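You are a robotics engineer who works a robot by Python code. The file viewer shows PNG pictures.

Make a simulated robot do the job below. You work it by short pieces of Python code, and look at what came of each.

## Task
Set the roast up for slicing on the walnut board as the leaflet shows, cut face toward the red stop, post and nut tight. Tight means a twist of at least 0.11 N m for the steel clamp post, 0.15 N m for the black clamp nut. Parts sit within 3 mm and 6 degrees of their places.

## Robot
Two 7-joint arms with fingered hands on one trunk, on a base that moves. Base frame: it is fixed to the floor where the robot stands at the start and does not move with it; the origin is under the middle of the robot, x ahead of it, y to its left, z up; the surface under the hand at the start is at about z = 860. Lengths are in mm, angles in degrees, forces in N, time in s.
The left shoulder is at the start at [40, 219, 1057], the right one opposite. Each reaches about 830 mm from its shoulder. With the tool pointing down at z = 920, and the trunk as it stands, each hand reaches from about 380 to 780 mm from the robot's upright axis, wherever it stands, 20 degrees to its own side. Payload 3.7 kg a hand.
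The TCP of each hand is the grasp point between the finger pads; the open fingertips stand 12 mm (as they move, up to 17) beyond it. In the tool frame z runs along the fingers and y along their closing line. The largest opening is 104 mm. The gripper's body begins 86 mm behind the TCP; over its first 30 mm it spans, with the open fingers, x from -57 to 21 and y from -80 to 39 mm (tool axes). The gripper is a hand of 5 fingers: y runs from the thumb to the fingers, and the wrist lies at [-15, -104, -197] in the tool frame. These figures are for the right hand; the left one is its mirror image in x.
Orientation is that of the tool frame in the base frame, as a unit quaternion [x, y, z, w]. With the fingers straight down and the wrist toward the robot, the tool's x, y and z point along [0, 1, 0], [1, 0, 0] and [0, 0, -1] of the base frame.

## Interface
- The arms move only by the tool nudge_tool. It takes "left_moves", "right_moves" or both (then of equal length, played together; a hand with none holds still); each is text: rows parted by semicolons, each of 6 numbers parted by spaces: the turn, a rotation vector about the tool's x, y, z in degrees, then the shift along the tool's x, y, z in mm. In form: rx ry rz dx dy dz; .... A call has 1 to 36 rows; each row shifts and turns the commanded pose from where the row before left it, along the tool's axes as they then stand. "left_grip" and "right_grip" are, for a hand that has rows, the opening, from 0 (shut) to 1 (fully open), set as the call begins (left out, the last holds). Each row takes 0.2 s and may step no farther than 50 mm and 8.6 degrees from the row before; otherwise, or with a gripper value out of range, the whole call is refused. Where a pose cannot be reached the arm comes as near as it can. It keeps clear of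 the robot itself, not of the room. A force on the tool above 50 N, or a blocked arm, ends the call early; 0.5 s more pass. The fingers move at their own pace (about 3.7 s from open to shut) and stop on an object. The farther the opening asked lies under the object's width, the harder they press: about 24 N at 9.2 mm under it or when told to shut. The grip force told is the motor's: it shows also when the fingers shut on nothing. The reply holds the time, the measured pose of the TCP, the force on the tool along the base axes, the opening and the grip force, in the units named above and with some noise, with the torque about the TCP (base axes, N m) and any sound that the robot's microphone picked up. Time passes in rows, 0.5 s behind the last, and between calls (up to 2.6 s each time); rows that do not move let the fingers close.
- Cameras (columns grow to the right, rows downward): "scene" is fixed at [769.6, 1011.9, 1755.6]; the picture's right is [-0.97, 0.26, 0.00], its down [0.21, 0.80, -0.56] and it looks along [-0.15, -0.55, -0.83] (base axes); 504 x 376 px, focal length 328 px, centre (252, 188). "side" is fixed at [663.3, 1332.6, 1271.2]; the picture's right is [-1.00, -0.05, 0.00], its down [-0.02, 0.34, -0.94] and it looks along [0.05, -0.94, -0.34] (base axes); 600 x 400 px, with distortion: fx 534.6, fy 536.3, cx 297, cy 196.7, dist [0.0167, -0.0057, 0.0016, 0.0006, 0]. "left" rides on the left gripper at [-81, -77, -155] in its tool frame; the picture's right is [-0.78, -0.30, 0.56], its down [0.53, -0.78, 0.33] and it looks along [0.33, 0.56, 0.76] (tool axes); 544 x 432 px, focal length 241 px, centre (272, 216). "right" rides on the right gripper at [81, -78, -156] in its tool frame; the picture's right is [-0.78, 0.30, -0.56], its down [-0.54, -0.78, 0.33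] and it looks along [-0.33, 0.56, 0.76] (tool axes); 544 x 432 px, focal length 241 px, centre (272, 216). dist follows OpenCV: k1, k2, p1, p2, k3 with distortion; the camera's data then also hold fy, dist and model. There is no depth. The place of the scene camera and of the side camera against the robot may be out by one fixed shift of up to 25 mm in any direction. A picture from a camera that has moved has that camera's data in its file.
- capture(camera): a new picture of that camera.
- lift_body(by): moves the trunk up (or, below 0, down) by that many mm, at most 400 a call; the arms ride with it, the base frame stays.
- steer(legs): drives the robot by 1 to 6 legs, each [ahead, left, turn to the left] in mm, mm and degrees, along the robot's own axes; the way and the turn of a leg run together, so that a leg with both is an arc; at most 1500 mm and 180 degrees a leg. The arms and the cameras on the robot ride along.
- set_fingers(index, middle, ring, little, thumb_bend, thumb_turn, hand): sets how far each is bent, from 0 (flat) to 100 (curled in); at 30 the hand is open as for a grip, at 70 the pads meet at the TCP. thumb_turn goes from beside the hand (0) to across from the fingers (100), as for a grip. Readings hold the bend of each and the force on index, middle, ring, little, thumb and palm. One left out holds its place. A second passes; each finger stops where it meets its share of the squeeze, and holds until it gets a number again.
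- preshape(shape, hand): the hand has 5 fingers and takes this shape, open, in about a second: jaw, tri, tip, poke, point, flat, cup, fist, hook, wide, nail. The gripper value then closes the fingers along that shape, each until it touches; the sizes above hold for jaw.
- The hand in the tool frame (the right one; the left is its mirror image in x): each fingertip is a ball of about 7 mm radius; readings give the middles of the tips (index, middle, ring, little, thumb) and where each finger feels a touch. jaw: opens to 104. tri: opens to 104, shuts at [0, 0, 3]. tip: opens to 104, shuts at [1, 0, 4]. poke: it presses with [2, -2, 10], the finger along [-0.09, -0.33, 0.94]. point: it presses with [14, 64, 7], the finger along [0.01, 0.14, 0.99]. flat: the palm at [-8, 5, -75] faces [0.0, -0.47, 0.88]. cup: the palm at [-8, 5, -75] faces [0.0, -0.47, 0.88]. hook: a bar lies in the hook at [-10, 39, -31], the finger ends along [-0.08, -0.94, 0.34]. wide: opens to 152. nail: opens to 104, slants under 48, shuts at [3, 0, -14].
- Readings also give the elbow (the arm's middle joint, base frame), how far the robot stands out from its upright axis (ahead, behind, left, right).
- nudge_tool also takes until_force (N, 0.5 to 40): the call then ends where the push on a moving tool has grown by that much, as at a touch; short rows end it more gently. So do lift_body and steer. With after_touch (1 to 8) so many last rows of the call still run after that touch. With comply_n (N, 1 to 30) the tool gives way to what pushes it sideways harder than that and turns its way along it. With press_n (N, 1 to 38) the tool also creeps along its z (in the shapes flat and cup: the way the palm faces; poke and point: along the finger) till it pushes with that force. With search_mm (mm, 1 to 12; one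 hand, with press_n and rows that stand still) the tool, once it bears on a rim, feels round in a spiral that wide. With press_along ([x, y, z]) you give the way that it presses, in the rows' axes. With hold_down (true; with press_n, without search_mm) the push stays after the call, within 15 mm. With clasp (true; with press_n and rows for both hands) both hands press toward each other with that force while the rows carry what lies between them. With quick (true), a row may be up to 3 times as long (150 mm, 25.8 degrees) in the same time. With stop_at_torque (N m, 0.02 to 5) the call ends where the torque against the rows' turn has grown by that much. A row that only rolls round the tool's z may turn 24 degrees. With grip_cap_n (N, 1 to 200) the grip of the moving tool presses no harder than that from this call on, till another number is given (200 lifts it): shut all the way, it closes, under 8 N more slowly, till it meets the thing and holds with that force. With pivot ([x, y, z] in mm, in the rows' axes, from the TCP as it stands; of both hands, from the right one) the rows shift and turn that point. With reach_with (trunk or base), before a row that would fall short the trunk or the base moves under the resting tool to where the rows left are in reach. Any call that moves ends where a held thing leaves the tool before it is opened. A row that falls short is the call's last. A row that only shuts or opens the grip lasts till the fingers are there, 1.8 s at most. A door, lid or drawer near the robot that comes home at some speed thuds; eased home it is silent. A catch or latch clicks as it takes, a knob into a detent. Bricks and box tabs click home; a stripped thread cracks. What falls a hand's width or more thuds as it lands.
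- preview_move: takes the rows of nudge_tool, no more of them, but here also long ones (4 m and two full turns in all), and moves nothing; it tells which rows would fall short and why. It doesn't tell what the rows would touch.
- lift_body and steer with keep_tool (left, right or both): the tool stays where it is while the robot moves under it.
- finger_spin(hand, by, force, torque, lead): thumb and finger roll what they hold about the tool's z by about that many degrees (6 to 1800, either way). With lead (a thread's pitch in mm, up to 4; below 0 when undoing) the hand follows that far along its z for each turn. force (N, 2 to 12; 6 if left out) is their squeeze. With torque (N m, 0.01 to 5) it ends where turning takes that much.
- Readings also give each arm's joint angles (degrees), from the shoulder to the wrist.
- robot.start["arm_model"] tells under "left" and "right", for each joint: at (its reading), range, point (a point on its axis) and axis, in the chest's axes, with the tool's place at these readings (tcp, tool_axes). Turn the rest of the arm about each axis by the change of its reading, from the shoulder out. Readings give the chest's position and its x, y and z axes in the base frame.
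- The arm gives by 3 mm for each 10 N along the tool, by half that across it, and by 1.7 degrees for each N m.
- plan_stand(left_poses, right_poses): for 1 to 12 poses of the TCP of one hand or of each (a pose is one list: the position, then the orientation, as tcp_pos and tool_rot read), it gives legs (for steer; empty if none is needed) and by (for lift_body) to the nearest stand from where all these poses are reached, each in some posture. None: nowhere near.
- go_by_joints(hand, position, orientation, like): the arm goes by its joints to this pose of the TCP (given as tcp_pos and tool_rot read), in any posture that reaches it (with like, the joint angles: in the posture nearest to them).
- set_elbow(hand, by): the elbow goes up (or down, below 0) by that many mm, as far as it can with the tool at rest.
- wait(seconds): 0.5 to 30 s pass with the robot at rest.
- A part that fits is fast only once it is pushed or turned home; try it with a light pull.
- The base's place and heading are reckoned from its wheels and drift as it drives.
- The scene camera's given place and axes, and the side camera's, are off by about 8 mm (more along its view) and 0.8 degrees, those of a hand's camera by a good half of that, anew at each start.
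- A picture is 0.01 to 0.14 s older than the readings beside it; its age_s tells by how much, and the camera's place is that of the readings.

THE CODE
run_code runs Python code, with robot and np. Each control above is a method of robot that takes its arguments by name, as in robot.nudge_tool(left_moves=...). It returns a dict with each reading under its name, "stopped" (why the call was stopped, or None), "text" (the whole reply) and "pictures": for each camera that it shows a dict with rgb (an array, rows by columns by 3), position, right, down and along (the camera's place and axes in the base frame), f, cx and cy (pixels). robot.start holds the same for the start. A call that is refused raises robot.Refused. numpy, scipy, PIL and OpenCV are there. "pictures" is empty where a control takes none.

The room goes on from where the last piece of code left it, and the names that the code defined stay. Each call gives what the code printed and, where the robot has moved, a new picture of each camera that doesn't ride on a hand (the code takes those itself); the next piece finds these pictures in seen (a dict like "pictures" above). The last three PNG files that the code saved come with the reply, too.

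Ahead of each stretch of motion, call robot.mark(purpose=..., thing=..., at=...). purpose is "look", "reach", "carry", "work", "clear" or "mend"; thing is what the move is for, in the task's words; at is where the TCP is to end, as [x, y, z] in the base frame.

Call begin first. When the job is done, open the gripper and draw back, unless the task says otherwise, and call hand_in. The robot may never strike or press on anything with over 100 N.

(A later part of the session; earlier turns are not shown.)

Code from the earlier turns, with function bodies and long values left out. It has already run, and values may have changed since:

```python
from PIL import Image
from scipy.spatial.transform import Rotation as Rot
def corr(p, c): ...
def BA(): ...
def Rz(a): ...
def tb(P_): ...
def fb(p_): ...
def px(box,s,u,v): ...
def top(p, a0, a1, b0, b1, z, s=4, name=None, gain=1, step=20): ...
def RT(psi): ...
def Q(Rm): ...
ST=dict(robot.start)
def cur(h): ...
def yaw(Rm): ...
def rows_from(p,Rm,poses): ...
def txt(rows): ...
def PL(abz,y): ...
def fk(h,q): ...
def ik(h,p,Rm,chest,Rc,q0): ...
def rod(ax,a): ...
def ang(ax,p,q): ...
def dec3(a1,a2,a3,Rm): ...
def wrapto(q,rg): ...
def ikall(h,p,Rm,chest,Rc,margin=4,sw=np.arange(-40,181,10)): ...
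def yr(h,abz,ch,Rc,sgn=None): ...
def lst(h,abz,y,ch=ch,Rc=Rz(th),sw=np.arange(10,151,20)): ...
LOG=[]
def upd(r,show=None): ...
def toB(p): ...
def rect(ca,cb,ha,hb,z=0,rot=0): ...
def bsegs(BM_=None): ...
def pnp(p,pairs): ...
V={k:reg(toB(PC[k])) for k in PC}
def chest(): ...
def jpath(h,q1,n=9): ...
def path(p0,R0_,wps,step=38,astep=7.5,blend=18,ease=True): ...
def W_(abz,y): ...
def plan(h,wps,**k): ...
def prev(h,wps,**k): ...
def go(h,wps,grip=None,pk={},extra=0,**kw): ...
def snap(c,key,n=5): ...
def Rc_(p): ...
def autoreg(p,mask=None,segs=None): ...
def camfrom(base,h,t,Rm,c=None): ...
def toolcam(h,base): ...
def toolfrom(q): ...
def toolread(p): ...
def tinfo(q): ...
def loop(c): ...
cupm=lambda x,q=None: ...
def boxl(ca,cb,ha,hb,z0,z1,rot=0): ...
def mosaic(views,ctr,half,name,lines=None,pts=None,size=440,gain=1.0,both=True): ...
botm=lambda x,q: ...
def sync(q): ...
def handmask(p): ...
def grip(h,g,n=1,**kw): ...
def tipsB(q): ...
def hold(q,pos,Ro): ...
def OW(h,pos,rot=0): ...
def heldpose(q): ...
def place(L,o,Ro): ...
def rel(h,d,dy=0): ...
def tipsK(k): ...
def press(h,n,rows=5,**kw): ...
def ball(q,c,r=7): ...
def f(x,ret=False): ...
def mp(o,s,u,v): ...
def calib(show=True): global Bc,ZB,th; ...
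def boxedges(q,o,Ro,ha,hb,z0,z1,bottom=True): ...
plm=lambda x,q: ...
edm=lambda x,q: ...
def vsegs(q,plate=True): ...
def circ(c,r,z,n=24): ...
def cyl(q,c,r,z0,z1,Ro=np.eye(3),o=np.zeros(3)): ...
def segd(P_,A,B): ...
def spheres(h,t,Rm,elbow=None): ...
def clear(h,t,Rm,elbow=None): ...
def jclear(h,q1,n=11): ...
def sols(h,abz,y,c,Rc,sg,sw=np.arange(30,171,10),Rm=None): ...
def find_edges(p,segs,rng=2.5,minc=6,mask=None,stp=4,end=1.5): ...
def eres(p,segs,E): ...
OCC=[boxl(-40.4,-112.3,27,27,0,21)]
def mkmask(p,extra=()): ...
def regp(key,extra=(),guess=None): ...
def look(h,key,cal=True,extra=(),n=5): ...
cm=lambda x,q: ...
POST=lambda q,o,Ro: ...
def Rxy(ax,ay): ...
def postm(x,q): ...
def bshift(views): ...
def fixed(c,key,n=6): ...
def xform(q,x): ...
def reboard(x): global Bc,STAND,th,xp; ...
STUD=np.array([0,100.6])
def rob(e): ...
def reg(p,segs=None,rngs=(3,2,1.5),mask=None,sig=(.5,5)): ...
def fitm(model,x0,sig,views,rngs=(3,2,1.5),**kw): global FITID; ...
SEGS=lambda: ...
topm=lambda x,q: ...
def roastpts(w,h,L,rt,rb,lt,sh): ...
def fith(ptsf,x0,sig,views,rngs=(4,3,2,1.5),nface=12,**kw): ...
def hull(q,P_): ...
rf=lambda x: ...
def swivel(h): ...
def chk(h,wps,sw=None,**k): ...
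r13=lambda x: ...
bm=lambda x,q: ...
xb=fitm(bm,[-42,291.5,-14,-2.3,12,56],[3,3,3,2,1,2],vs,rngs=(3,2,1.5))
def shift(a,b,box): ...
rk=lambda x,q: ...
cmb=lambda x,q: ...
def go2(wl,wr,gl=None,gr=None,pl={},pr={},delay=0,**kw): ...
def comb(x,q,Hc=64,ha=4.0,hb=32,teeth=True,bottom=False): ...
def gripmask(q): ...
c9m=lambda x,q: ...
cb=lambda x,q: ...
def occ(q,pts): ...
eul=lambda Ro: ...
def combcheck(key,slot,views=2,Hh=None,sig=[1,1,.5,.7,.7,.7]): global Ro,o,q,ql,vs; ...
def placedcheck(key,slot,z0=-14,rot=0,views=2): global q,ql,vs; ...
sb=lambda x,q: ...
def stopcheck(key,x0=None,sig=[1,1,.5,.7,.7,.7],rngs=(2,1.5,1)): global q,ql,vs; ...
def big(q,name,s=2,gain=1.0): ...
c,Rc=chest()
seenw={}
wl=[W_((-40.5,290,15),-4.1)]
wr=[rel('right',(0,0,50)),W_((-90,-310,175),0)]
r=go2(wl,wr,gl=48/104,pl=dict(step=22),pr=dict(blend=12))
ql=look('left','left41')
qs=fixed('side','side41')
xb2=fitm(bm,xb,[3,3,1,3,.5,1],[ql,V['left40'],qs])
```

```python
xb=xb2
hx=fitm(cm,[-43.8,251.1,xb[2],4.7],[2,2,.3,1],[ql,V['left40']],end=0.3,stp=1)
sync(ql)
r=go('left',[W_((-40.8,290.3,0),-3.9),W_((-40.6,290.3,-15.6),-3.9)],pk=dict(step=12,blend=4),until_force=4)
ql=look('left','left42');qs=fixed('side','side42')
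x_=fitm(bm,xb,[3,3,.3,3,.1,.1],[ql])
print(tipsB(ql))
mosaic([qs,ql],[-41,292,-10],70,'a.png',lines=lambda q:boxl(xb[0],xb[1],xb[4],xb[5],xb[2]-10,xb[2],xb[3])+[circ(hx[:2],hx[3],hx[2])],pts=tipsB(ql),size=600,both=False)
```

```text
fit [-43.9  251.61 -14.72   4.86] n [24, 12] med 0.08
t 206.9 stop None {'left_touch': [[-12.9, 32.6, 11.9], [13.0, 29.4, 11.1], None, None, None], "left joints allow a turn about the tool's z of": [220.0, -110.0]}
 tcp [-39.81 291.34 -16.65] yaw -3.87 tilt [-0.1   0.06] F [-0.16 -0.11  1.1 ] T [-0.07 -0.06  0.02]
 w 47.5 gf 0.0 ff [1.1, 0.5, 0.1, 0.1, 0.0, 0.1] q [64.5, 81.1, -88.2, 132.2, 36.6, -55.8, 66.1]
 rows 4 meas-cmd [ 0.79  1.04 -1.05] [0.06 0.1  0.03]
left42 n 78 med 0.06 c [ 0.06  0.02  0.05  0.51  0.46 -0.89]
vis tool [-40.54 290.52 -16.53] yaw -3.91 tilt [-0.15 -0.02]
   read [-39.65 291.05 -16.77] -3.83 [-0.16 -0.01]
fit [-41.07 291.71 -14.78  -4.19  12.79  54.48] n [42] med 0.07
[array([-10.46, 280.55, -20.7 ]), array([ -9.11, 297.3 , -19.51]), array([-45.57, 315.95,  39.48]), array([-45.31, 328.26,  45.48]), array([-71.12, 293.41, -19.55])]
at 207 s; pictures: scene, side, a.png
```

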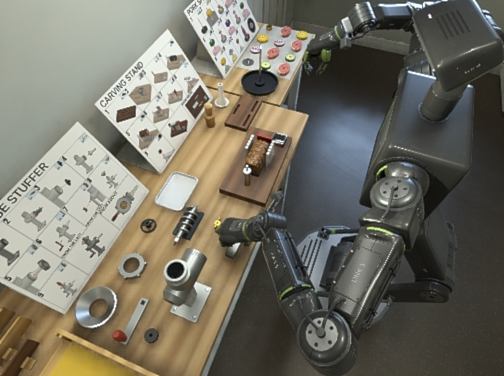

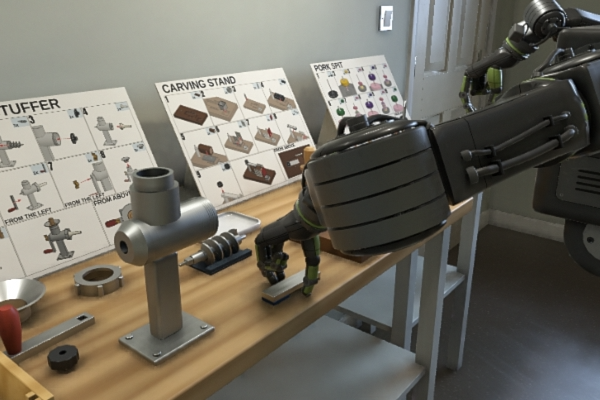

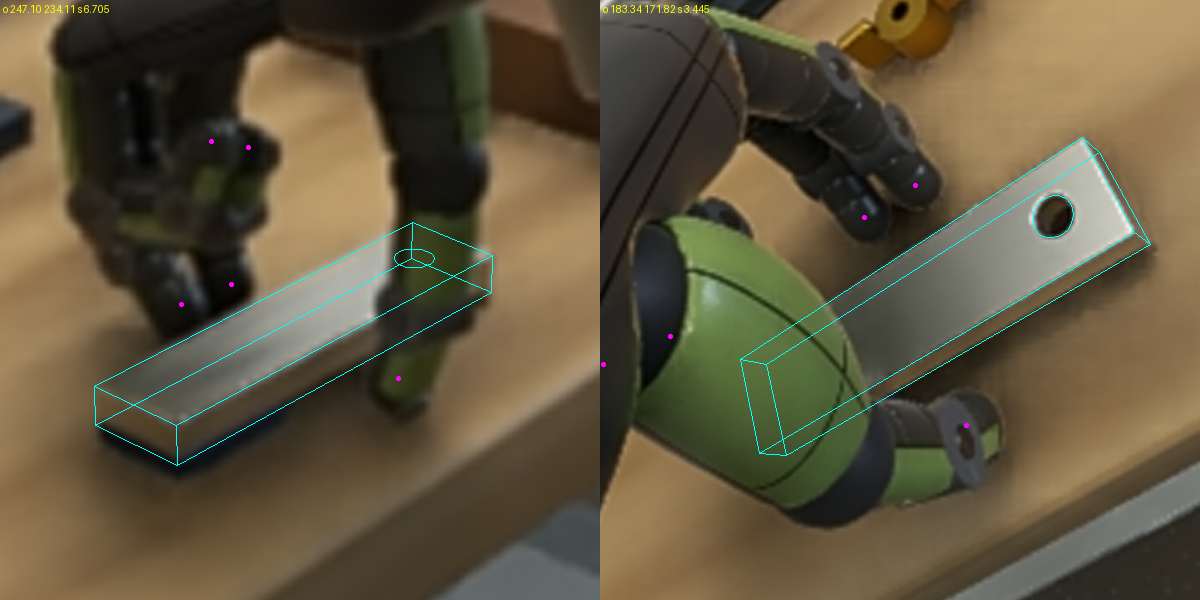

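```python
for r in LOG:
    for h in('left','right'):
        if r.get(h+'_touch') and r[h+'_touch'][4] is not None and r[h+'_touch'][0] is not None: print(r['time'],h,r[h+'_shape'],r[h+'_grip_width'],r[h+'_grasp_force'],r[h+'_touch'])
```

```text
16.8 right tri 38.9 9.7 [[9.0, 20.1, 3.5], [-8.6, 20.2, 4.1], None, None, [0.5, -24.6, 3.2]]
19.8 right tri 39.1 9.7 [[10.2, 21.5, 3.5], [-9.9, 20.4, 4.7], None, None, [0.1, -23.8, 3.4]]
21.0 right tri 39.2 9.8 [[8.7, 19.7, 4.3], [-9.3, 21.4, 3.2], None, None, [0.6, -25.6, 2.9]]
23.1 right tri 39.4 10.3 [[9.3, 20.7, 4.4], [-8.7, 20.3, 2.3], None, None, [0.3, -25.3, 2.4]]
24.5 right tri 38.3 9.9 [[9.2, 22.2, 5.6], [-9.8, 21.2, 5.1], None, None, [0.2, -28.2, 6.7]]
27.7 right tri 38.9 15.8 [[8.9, 22.0, 3.8], [-8.7, 22.3, 3.5], None, None, [-0.6, -25.0, 2.5]]
29.3 right tri 39.1 16.4 [[8.6, 21.5, 4.0], [-9.6, 21.1, 3.0], None, None, [0.2, -23.9, 2.1]]
44.2 left tip 17.8 9.9 [[-0.8, 10.2, 3.7], None, None, None, [-1.2, -12.3, 2.9]]
47.6 left tip 15.6 10.2 [[-1.2, 10.2, 3.5], None, None, None, [-2.0, -11.0, 3.2]]
49.7 left tip 15.6 9.8 [[-0.9, 10.3, 4.8], None, None, None, [-2.0, -11.4, 2.4]]
119.8 left tri 13.2 14.3 [[-5.9, 5.9, 3.8], [6.4, 6.3, 4.6], None, None, [0.3, -13.4, 3.4]]
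122.6 left tri 9.0 19.6 [[-7.9, 5.2, 3.9], [5.9, 6.1, 6.8], None, None, [-2.2, -13.3, 2.9]]
130.0 left tri 43.4 13.9 [[-9.7, 24.3, 4.0], [7.9, 24.2, 4.2], None, None, [0.2, -26.4, 3.1]]
132.6 left tri 43.2 14.2 [[-7.7, 23.0, 4.3], [8.6, 23.4, 3.5], None, None, [-0.3, -26.8, 2.6]]
134.6 left tri 43.2 13.4 [[-9.4, 24.0, 4.5], [8.5, 23.1, 4.0], None, None, [-0.1, -27.4, 2.8]]
143.2 left tri 45.7 16.0 [[-9.2, 23.3, 4.1], [9.5, 23.6, 4.5], None, None, [-0.3, -29.8, 2.6]]
146.9 left tri 45.1 15.6 [[-9.1, 23.8, 3.7], [9.4, 23.1, 3.9], None, None, [0.4, -29.2, 3.1]]
150.1 left tri 45.1 16.1 [[-8.8, 24.2, 3.8], [9.2, 24.7, 4.1], None, None, [-0.6, -29.2, 2.9]]
152.4 left tri 43.3 24.2 [[-7.7, 22.7, 3.6], [8.4, 24.0, 3.1], None, None, [0.0, -28.7, 2.8]]
154.3 left tri 43.4 23.6 [[-7.4, 23.3, 4.2], [9.2, 22.8, 1.9], None, None, [1.1, -29.3, 2.7]]
162.9 right tri 3.5 11.9 [[8.9, 3.4, 3.7], [-9.3, 3.1, 4.1], None, None, [-0.1, -4.8, 2.7]]
165.8 right tri 3.2 11.9 [[8.3, 3.0, 4.0], [-8.9, 2.0, 3.2], None, None, [0.0, -4.8, 2.5]]
167.5 right tri 3.2 12.3 [[8.9, 2.2, 3.9], [-9.6, 2.7, 2.5], None, None, [0.0, -5.4, 3.3]]
169.8 right tri 3.5 12.0 [[9.1, 3.2, 4.1], [-8.7, 2.9, 3.2], None, None, [1.8, -4.8, 2.8]]
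177.4 right tri 0.9 12.0 [[9.1, 5.1, 4.0], [-8.1, 5.2, 3.9], None, None, [-0.5, -3.7, 3.7]]
181.6 right tri 0.8 11.6 [[9.3, 5.4, 3.2], [-8.0, 5.0, 4.1], None, None, [-0.1, -3.4, 3.8]]
182.5 right tri 0.8 12.2 [[8.9, 5.4, 3.8], [-8.1, 4.8, 3.6], None, None, [-0.2, -2.7, 4.0]]
184.6 right tri 0.9 12.5 [[9.0, 5.1, 3.6], [-7.7, 4.7, 3.7], None, None, [-0.1, -2.6, 3.1]]
192.3 right tri 0.9 11.4 [[8.8, 4.5, 4.3], [-8.8, 6.3, 4.2], None, None, [0.0, -3.2, 3.2]]
196.5 right tri 1.3 12.1 [[9.2, 3.7, 3.6], [-7.9, 4.8, 3.1], None, None, [-0.1, -2.2, 2.9]]
197.5 right tri 1.3 11.9 [[9.1, 4.7, 4.2], [-7.6, 5.8, 3.5], None, None, [0.1, -3.1, 2.3]]
199.3 right tri 1.3 12.2 [[9.5, 3.9, 4.2], [-7.6, 4.8, 3.6], None, None, [-0.1, -3.4, 2.7]]
at 207 s; pictures: none, as the robot has not moved
```

```python
sync(ql)
r=go('left',[rel('left',(0,0,0.7))],grip=0.1,extra=4,grip_cap_n=16)
print(ST['left_touch'],ST['left_fingertips'])
ql=look('left','left43',cal=False);qs=fixed('side','side43')
x_=fitm(bm,xb,[3,3,.3,3,.1,.1],[ql])
mosaic([qs,ql],[-41,292,-10],70,'a.png',lines=lambda q:boxl(x_[0],x_[1],x_[4],x_[5],x_[2]-10,x_[2],x_[3]),pts=tipsB(ql),size=600,both=False)
```

```text
t 208.8 stop None {'left_mean force': [0.29, 0.28, 1.5], 'left_touch': [[-8.8, 13.3, 5.1], [9.3, 13.3, 2.6], None, None, [-0.3, -12.9, 2.9]], 'right_mean force': [-0.24, -0.13, 0.16], "left joints allow a turn about the tool's z of": [220.0, -110.0]}
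 tcp [-39.93 291.87 -16.55] yaw -3.87 tilt [0. 0.] F [0.54 0.98 1.  ] T [-0.01 -0.04  0.03]
 w 21.7 gf 16.3 ff [9.3, 7.0, 0.1, 0.0, 14.6, 0.0] q [64.4, 81.3, -88.2, 132.3, 36.4, -55.7, 66.2]
 rows 5 meas-cmd [ 0.61  1.35 -0.72] [ 0.02 -0.15  0.04]
[[-8.8, 13.3, 5.1], [9.3, 13.3, 2.6], None, None, [-0.3, -12.9, 2.9]] [[-9.3, 16.7, 4.7], [9.2, 16.7, 4.3], [24.8, -6.1, -65.9], [35.9, -7.0, -68.8], [0.7, -17.6, 2.2]]
left43 n 78 med 0.07 c [ 0.04  0.07  0.05  1.78 -0.05 -1.07]
vis tool [-40.73 291.11 -16.18] yaw -3.92 tilt [-0.08 -0.06]
   read [-39.57 293.03 -15.91] -3.84 [-0.06 -0.03]
fit [-39.51 292.75 -14.77  -3.36  12.79  54.48] n [41] med 0.07
at 209 s; pictures: scene, side, a.png
```

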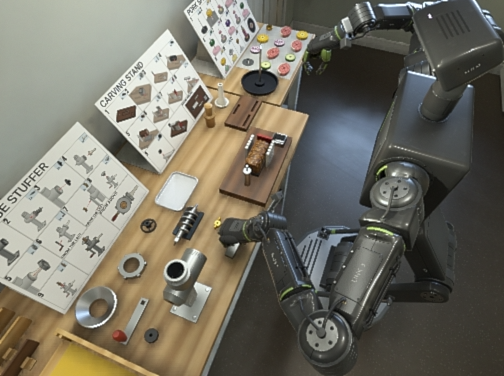

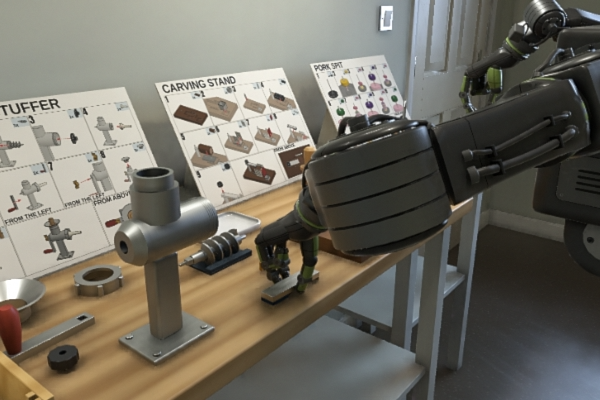

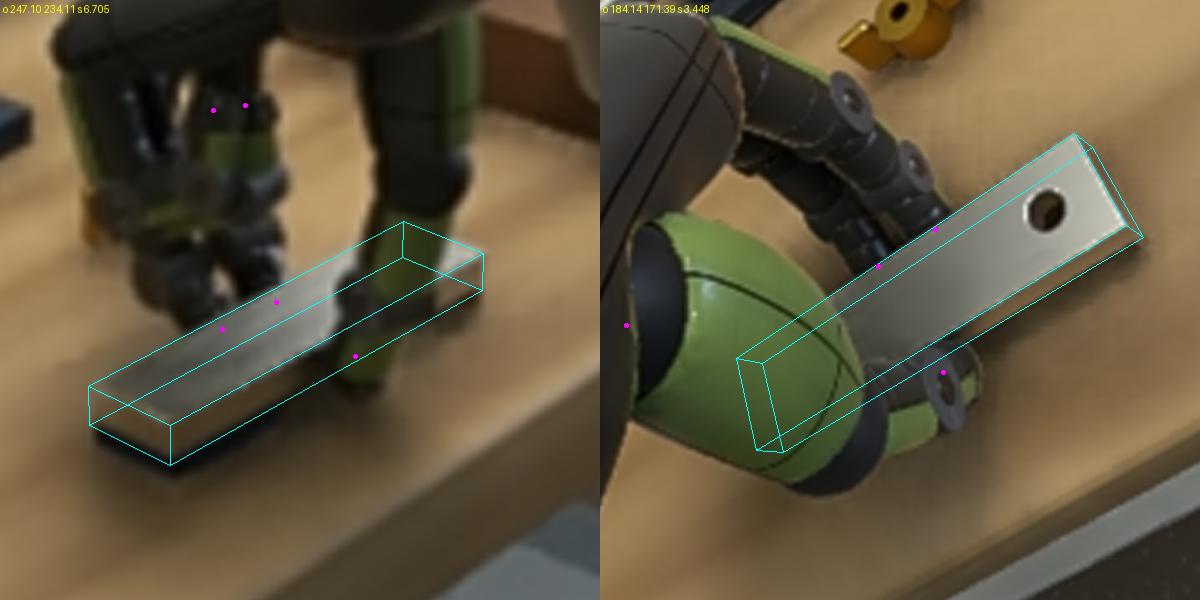

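```python
hx2=fitm(cm,[x_[0]-2.4,x_[1]-40.3,x_[2],4.8],[2,2,.05,.5],[ql],end=0.3,stp=1)
print('hole in bar frame',Rz(x_[3]).T@(hx2[:3]-x_[:3]))
hold(ql,hx2[:3],Rz(x_[3]));sync(ql)
wps=[rel('left',(0,0,30)),W_((-35,240,130),-45),W_((-15,130,145),-115),OW('left',(0,100.6,118),180)]
chk('left',wps,sw=100,astep=7.8);r=prev('left',wps,astep=7.8);print(r['text']);print(len(plan('left',wps,astep=7.8)))
```

```text
fit [-41.81 252.34 -14.77   4.81] n [24] med 0.07
hole in bar frame [  0.08 -40.48   0.  ]
held [-38.76   1.58  -1.36]
sw 100 [('barrel', 6, 58), ('barrel', 6, 57), ('barrel', 6, 65), ('barrel', 6, 76), ('barrel', 7, 88), ('post', 0, 95), ('post', 0, 86), ('post', 0, 74), ('post', 0, 62), ('post', 0, 51), ('post', 0, 44), ('post', 0, 39), ('post', 2, 35), ('post', 2, 35), ('post', 2, 39), ('post', 2, 45), ('post', 0, 47), ('post', 0, 48), ('post', 1, 47), ('post', 1, 40), ('post', 1, 36), ('post', 1, 34), ('post', 1, 36), ('post', 1, 40), ('post', 1, 45), ('post', 0, 45)] elbow end [-80.67 272.24 329.48]
every row is in reach
every row is in reach
left fingertips at the last pose, as now bent (base frame): [[593.0, 400.0, 1001.0], [583.0, 385.0, 1001.0], [592.0, 359.0, 1070.0], [587.0, 349.0, 1074.0], [617.0, 372.0, 1003.0]]
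26
at 209 s; pictures: scene, side
```

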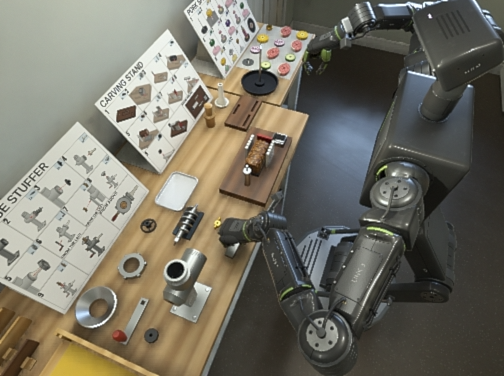

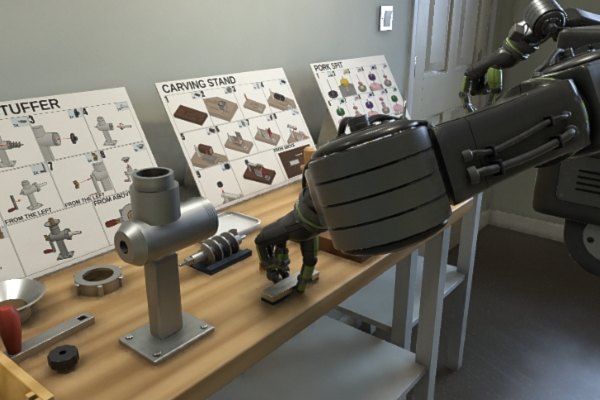

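```python
robot.mark(purpose='carry',thing='clamp bar',at=list(OW('left',(0,100.6,81.7),180)[0]))
r=go('left',wps,pk=dict(step=32,astep=7.2))
print(ST['left_touch'])
o,Ro=None,None
ql=look('left','left44',extra=[boxl(0,60,15,58,100,120)]);qs=fixed('side','side44');qc=fixed('scene','scene44')
o,Ro=heldpose(ql)
big(ql,'c.png');big(qs,'b.png')
```

```text
t 215.4 stop None {'left_touch': [[-8.5, 13.2, 3.7], [8.4, 12.7, 2.7], None, None, [1.1, -13.6, 3.2]], "left joints allow a turn about the tool's z of": [60.0, -300.0]}
 tcp [  2.08  62.37 115.95] yaw 179.72 tilt [-0.05  0.15] F [-0.21 -0.75 -0.5 ] T [-0.03  0.01 -0.02]
 w 21.7 gf 15.9 ff [7.4, 7.7, 0.1, 0.1, 15.0, 0.0] q [95.3, 14.8, -94.2, 68.8, 127.2, -109.4, -119.5]
 rows 28 meas-cmd [ 0.88  0.54 -0.64] [0.09 0.13 0.28]
[[-8.5, 13.2, 3.7], [8.4, 12.7, 2.7], None, None, [1.1, -13.6, 3.2]]
left44 n 123 med 0.05 c [-0.03 -0.01  0.08 -0.46  1.37 -1.35]
vis tool [  3.14  62.3  117.49] yaw 179.68 tilt [0.   0.12]
   read [  1.38  63.06 116.66] 179.72 [-0.05  0.18]
held obj at [  1.78 101.06 118.94] rot [  -0.05   -0.08 -179.76]
at 215 s; pictures: scene, side, c.png, b.png
```

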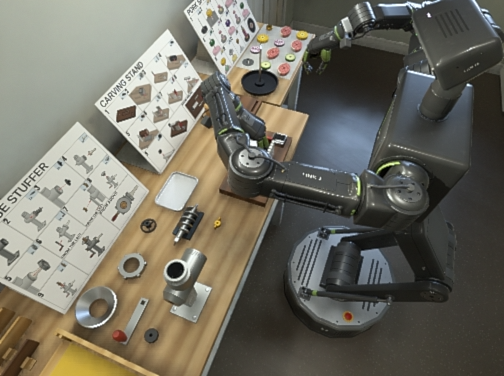

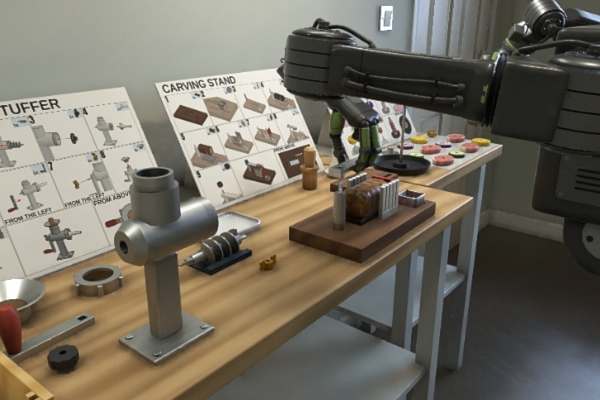

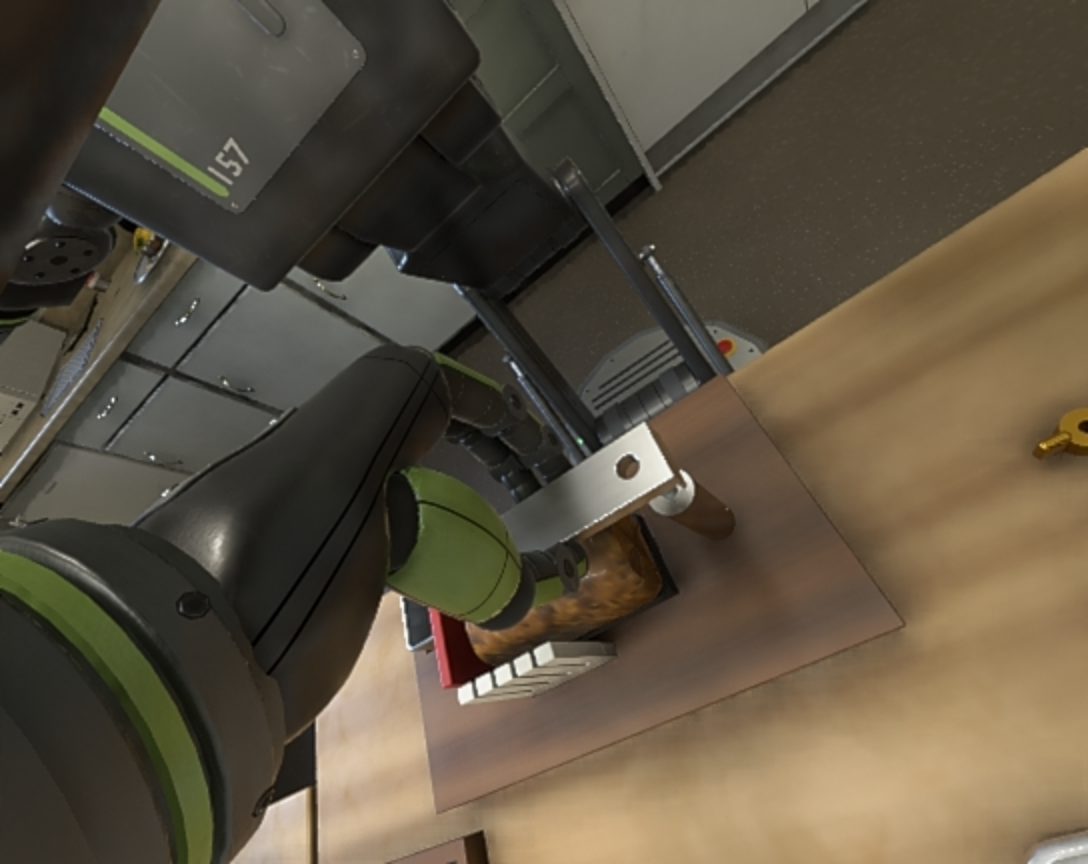

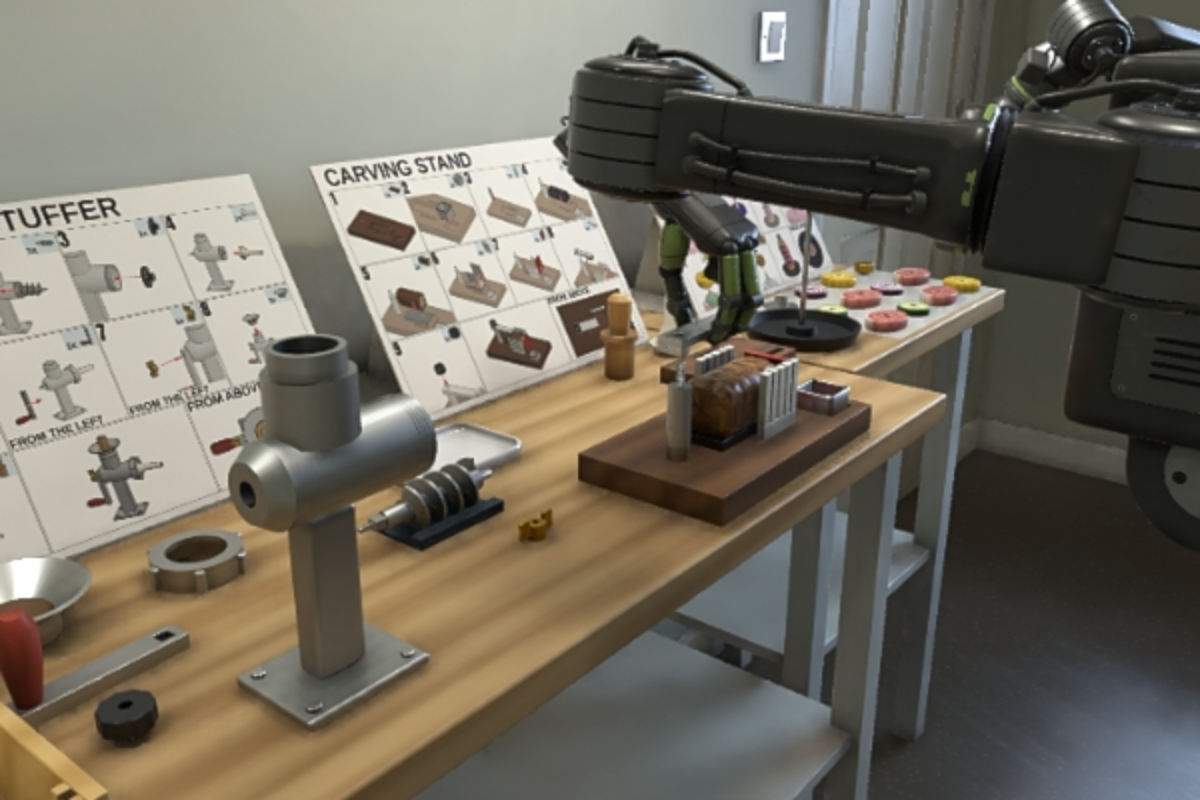

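```python
qr=look('right','right44',cal=False)
def barl(o,Ro):
    L=boxl(0,40.5,12.85,54.5,-10,0)+boxl(0,77,12,18,-14.5,-10)+[circ((0,0),4.8,0)]
    return [np.array(l)@Ro.T+o for l in L]
def postl(q): return list(cyl(q,STUD[:2],11,0,71.7))+list(cyl(q,STUD[:2],4,71.7,94))
h3=fitm(cm,[o[0],o[1],o[2],4.8],[2,2,.02,.5],[dict(ql,mask=None)],end=0.3,stp=1)
mosaic([qs,ql,qr],[0,90,90],50,'a.png',lines=lambda q:barl(o,Ro)+postl(q),size=520,gain=1.3)
print(STUD)
```

```text
right44 n 72 med 0.05 c [-0.06  0.05  0.05  0.81  0.78 -0.08]
vis tool [ -89.83 -314.59  173.18] yaw -0.24 tilt [ 0.33 -0.11]
   read [ -89.28 -313.36  172.88] -0.16 [ 0.33 -0.07]
fit [  2.65 100.91 118.94   4.97] n [24] med 0.10
[  0.  100.6]
at 215 s; pictures: a.png
```

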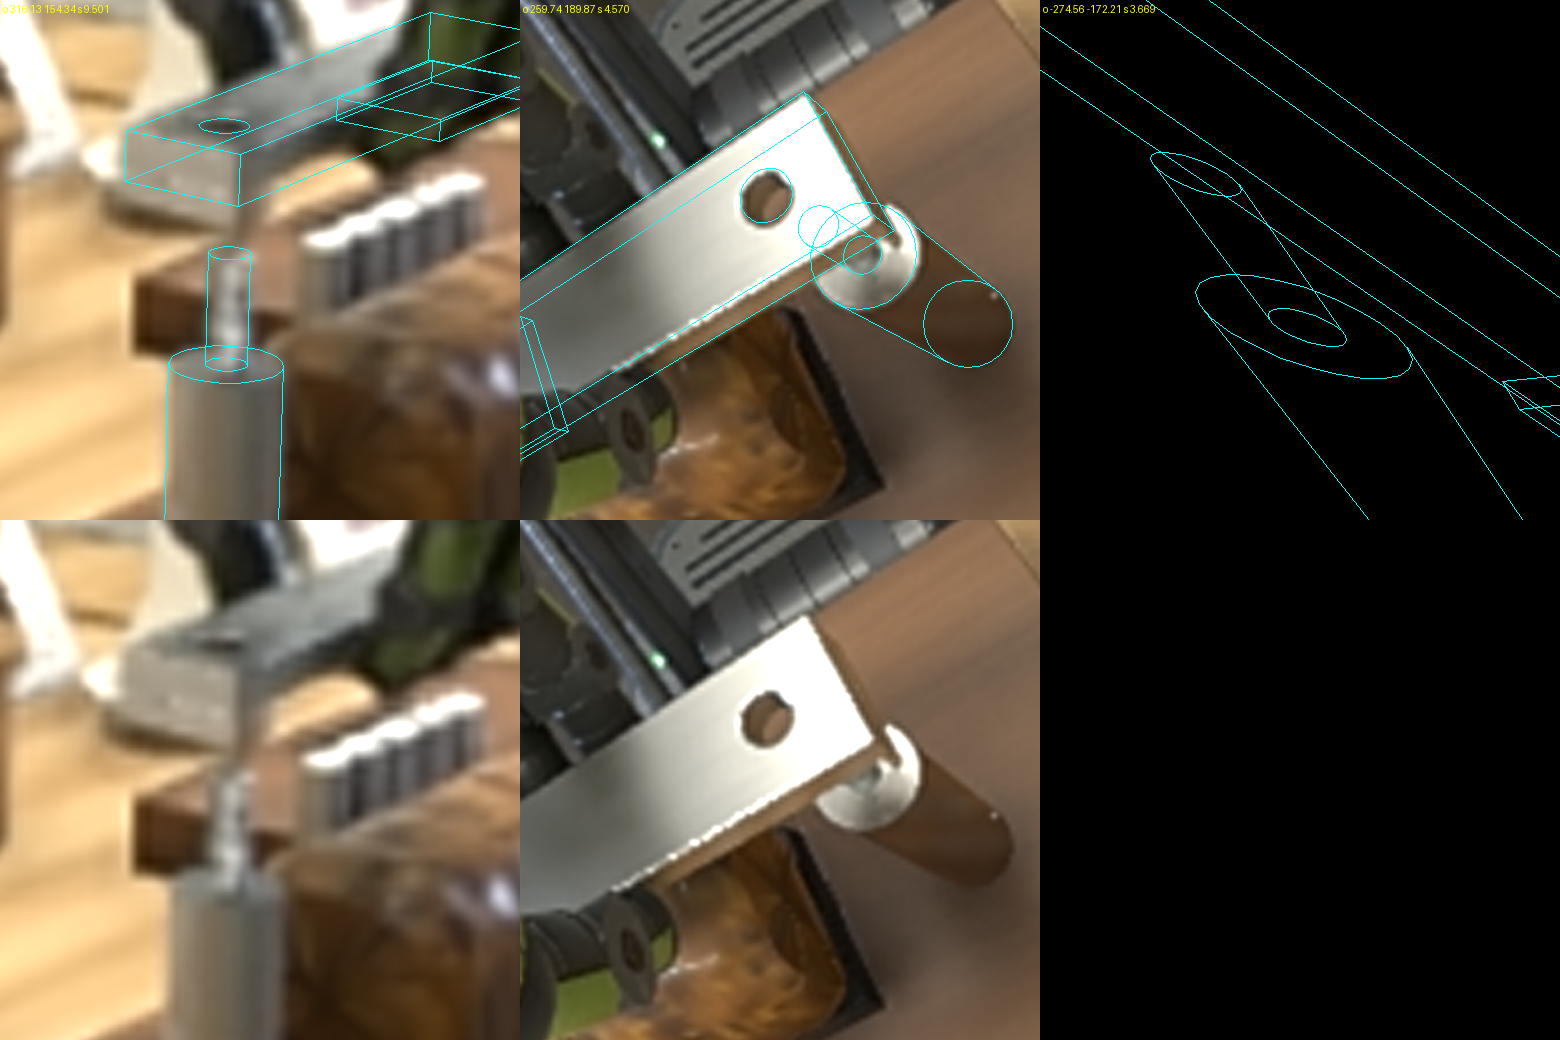

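```python
qq=dict(ql,mask=handmask(ql)|occ(ql,[np.concatenate(barl(h3[:3],Ro))]))
pf=fitm(postm,[0,100.6,0,0,0,11],[2,2,.1,.05,.05,.3],[qq],end=0.5,stp=2)
pf2=fitm(postm,[0,100.6,0,0,0,11],[2,2,.1,.05,.05,.3],[dict(V['left40'],mask=None),qs,qq],end=0.5,stp=2)
def barm(x,q):
    Ro=Rot.from_euler('xyz',x[3:6],degrees=True).as_matrix()@Rz(180)
    S=list(boxedges(q,x[:3]+Ro@[0,40.5,0],Ro,12.85,54.5,-10,0,bottom=False))
    if 'dist' not in q: S+=list(loop(np.array(circ((0,0),4.85,0,12))@Ro.T+x[:3]))
    return np.array(S)
m=np.zeros((432,544),bool);m[:,:268]=True;m[268:,:296]=True
xf=fitm(barm,[*h3[:3],0,0,0],[2,2,1,1,1,1],[dict(ql,mask=m),qs],end=0.5,stp=2)
xf0=fitm(barm,[*h3[:3],0,0,0],[2,2,.01,.01,.01,1],[dict(ql,mask=m)],end=0.5,stp=2)
Rf=Rot.from_euler('xyz',xf[3:6],degrees=True).as_matrix()@Rz(180)
mosaic([qs,ql],[0,95,95],36,'a.png',lines=lambda q:barl(xf[:3],Rf)+postl(q),size=600,gain=1.2)
# compare in-hand pose between the pick and now
A=V['left43']['rgb'][200:300,250:350];B=ql['rgb'][200:300,250:350]
Image.fromarray(np.clip(np.hstack([A,B]),0,255).astype(np.uint8)).resize((1400,700),Image.BICUBIC).save('b.png')
```

```text
fit [  0.63 101.03  -0.    -0.     0.    10.92] n [48] med 0.08
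fit [ -0.11 100.54  -0.02  -0.    -0.    11.07] n [47, 34, 48] med 0.23
fit [  2.93 100.99 119.46  -0.01   0.45  -0.28] n [89, 38] med 0.09
fit [  2.68 100.89 118.94  -0.     0.    -0.26] n [89] med 0.12
at 215 s; pictures: a.png, b.png
```

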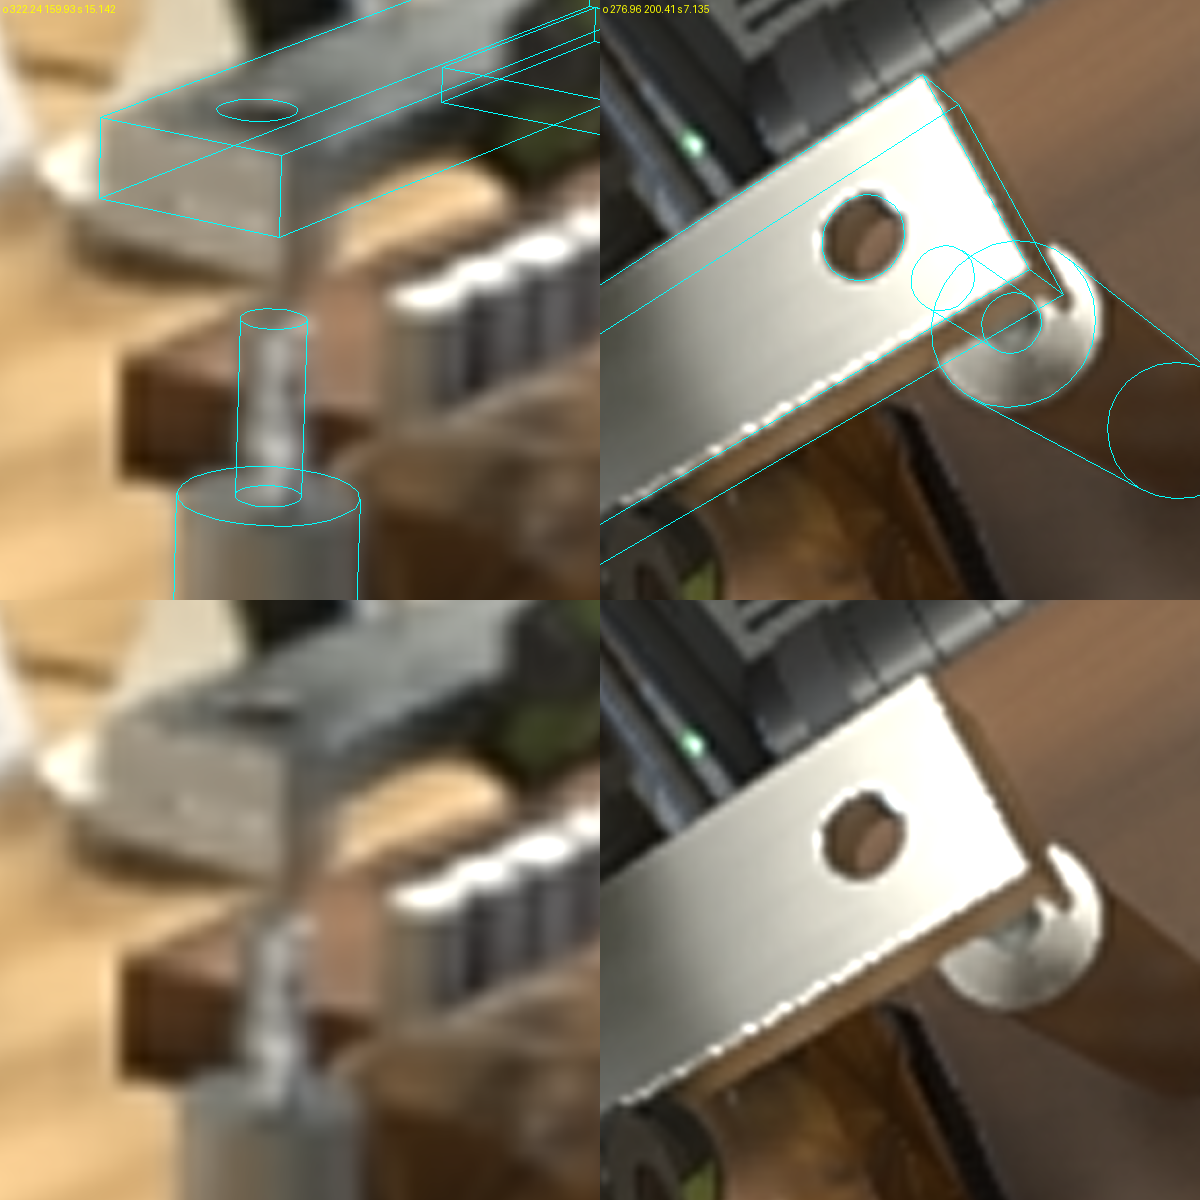

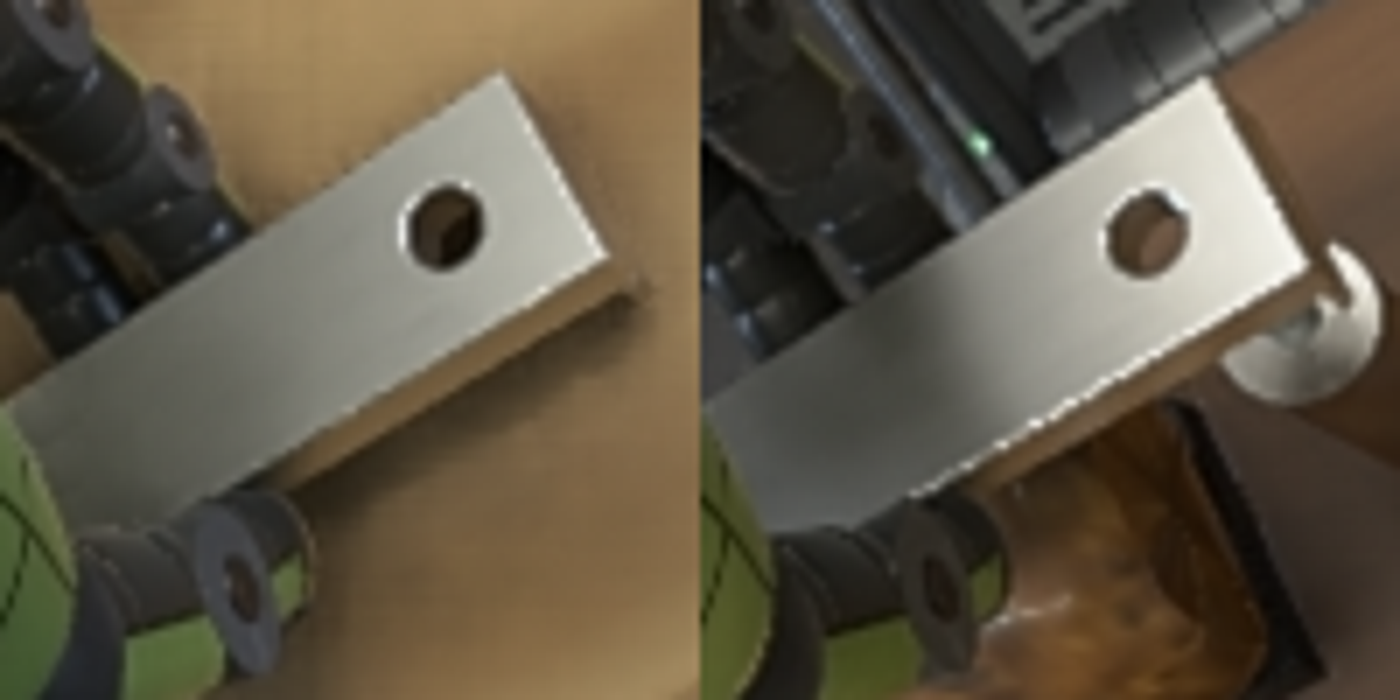

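```python
hold(ql,[2.8,100.95,119.2],Rz(179.73));sync(ql)
r=go('left',[OW('left',(0.3,100.9,106.5),180)],pk=dict(step=7),until_force=3)
ql=look('left','left45',extra=[boxl(0,60,15,58,90,108)]);qs=fixed('side','side45');o,Ro=heldpose(ql)
qq=dict(ql,mask=handmask(ql)|occ(ql,[np.concatenate(barl(o,Ro)),np.concatenate(barl(o-[0,0,4],Ro))]))
pf=fitm(postm,[0,100.6,0,0,0,11],[2,2,.1,.05,.05,.05],[qq],end=0.5,stp=2)
xf0=fitm(barm,[*o,0,0,0],[2,2,.01,.01,.01,1],[dict(ql,mask=m)],end=0.5,stp=2)
mosaic([qs,ql],[0,95,90],36,'a.png',lines=lambda q:barl(xf0[:3],Ro)+postl(q),size=600,gain=1.2)
```

```text
held [-38.65   0.56  -1.63]
t 216.3 stop None {'left_touch': [[-8.9, 13.1, 3.4], [9.7, 12.5, 3.4], None, None, [0.9, -13.3, 2.8]], "left joints allow a turn about the tool's z of": [60.0, -300.0]}
 tcp [ -0.57  61.63 103.65] yaw 179.72 tilt [-0.05  0.15] F [0.13 0.34 0.3 ] T [0.01 0.02 0.02]
 w 21.7 gf 16.1 ff [7.4, 7.7, 0.0, 0.1, 15.0, 0.0] q [94.0, 15.1, -94.4, 69.8, 126.2, -108.2, -119.4]
 rows 2 meas-cmd [-1.4  -0.62 -1.14] [ 0.04  0.05 -0.23]
left45 n 137 med 0.06 c [-0.04  0.04  0.04  0.31  1.34 -2.08]
vis tool [  0.87  62.12 105.02] yaw 179.70 tilt [0.02 0.23]
   read [ -1.58  61.87 104.17] 179.72 [-0.04  0.23]
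held obj at [  0.51 100.77 106.81] rot [ -0.12   0.02 179.75]
fit [  0.38 100.8   -0.     0.     0.    10.99] n [38] med 0.08
fit [  0.54 100.76 106.81  -0.     0.    -0.18] n [88] med 0.10
at 216 s; pictures: scene, side, a.png
```

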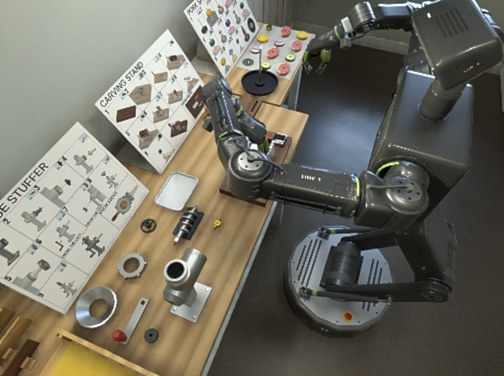

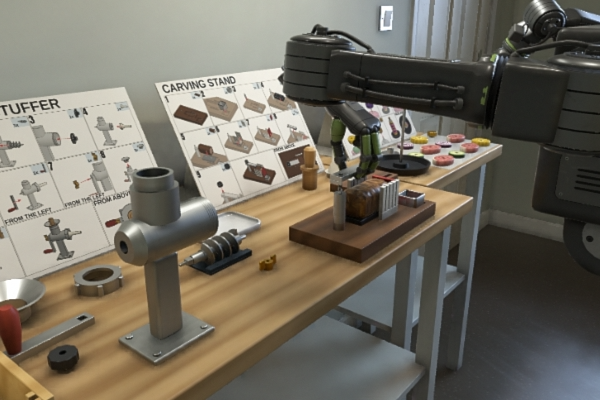

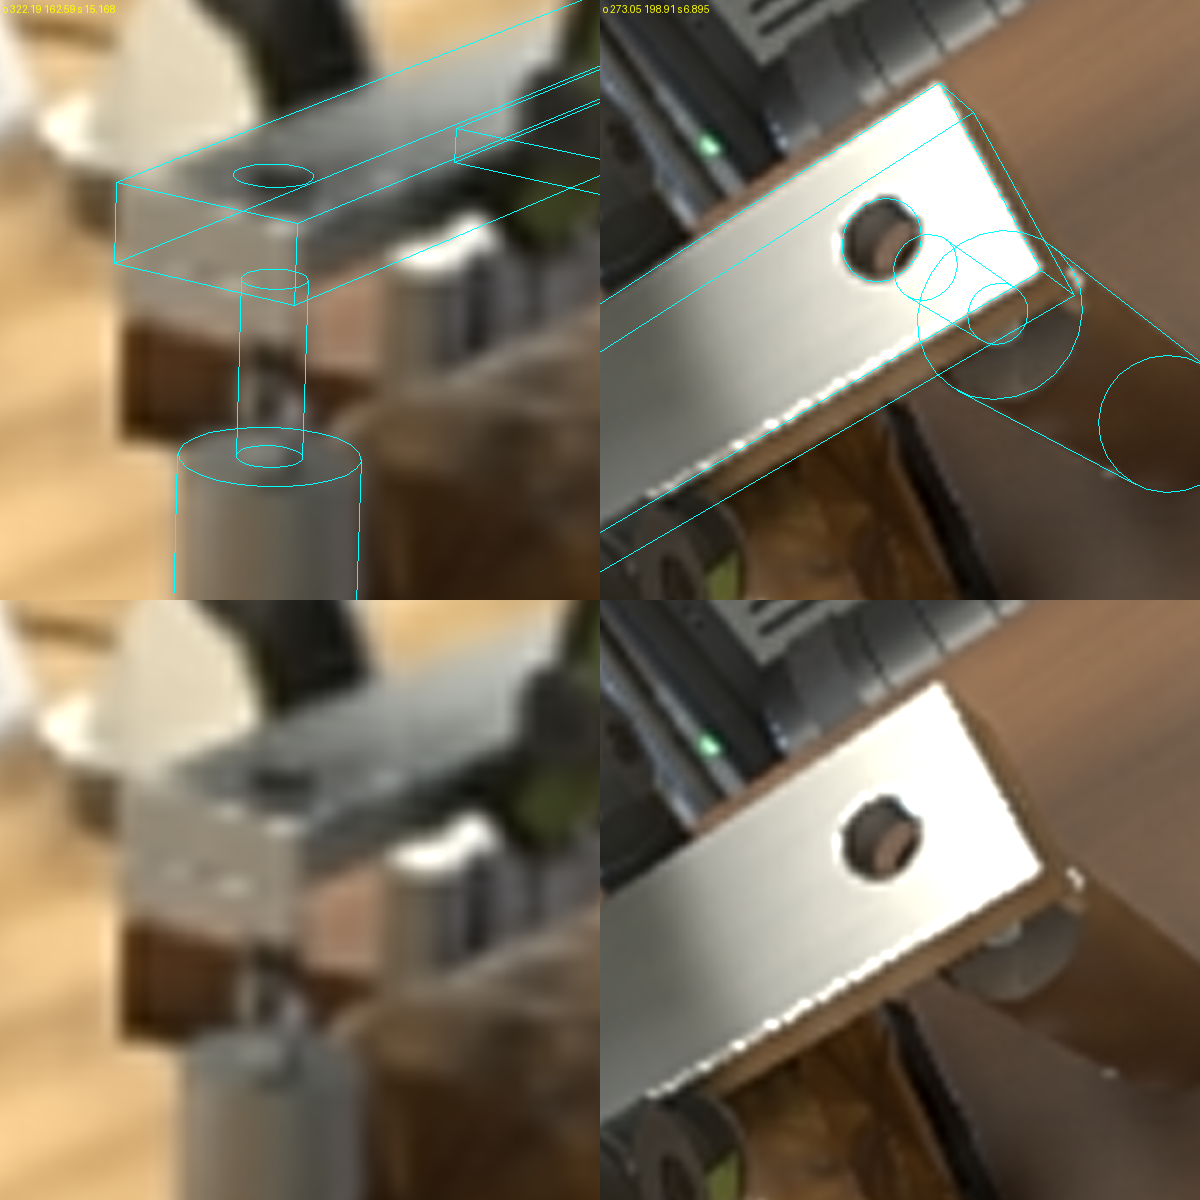

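```python
sync(ql)
r=go('left',[OW('left',(0.3,100.85,80),180)],pk=dict(step=3.2),until_force=2.2)
print(ST['left_touch'])
ql=look('left','left46',cal=False,extra=[boxl(0,60,15,58,66,90)]);qs=fixed('side','side46');o,Ro=heldpose(ql)
xf=fitm(barm,[*o,0,0,0],[2,2,2,3,3,1],[dict(ql,mask=m),qs],end=0.5,stp=2)
Rf=Rot.from_euler('xyz',xf[3:6],degrees=True).as_matrix()@Rz(180)
mosaic([qs,ql],[0,80,75],50,'a.png',lines=lambda q:barl(xf[:3],Rf)+postl(q),size=600,gain=1.2)
```

```text
t 218.8 stop None {'left_touch': [[-8.5, 12.4, 4.1], [9.2, 12.2, 2.8], None, None, [1.0, -13.1, 3.3]], "left joints allow a turn about the tool's z of": [60.0, -270.0]}
 tcp [ 0.12 63.08 78.35] yaw 179.88 tilt [-0.05  0.15] F [ 0.3   0.45 -0.1 ] T [ 0.05 -0.02  0.01]
 w 21.7 gf 16.0 ff [7.6, 6.6, 0.0, 0.1, 13.8, 0.0] q [91.1, 15.0, -94.9, 69.4, 123.8, -106.5, -120.6]
 rows 11 meas-cmd [-0.7   0.89  0.06] [ 0.04  0.05 -0.07]
[[-8.5, 12.4, 4.1], [9.2, 12.2, 2.8], None, None, [1.0, -13.1, 3.3]]
left46 n 149 med 0.05 c [-0.01  0.04  0.08  0.01  2.12 -0.46]
vis tool [ 1.41 62.31 78.08] yaw 179.71 tilt [0.01 0.17]
   read [-0.56 63.25 78.51] 179.77 [-0.05  0.19]
held obj at [  1.05 100.96  79.82] rot [ -0.06   0.01 179.76]
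fit [  1.33 100.91  80.33   0.35   1.56   0.28] n [86, 35] med 0.10
at 219 s; pictures: scene, side, a.png
```

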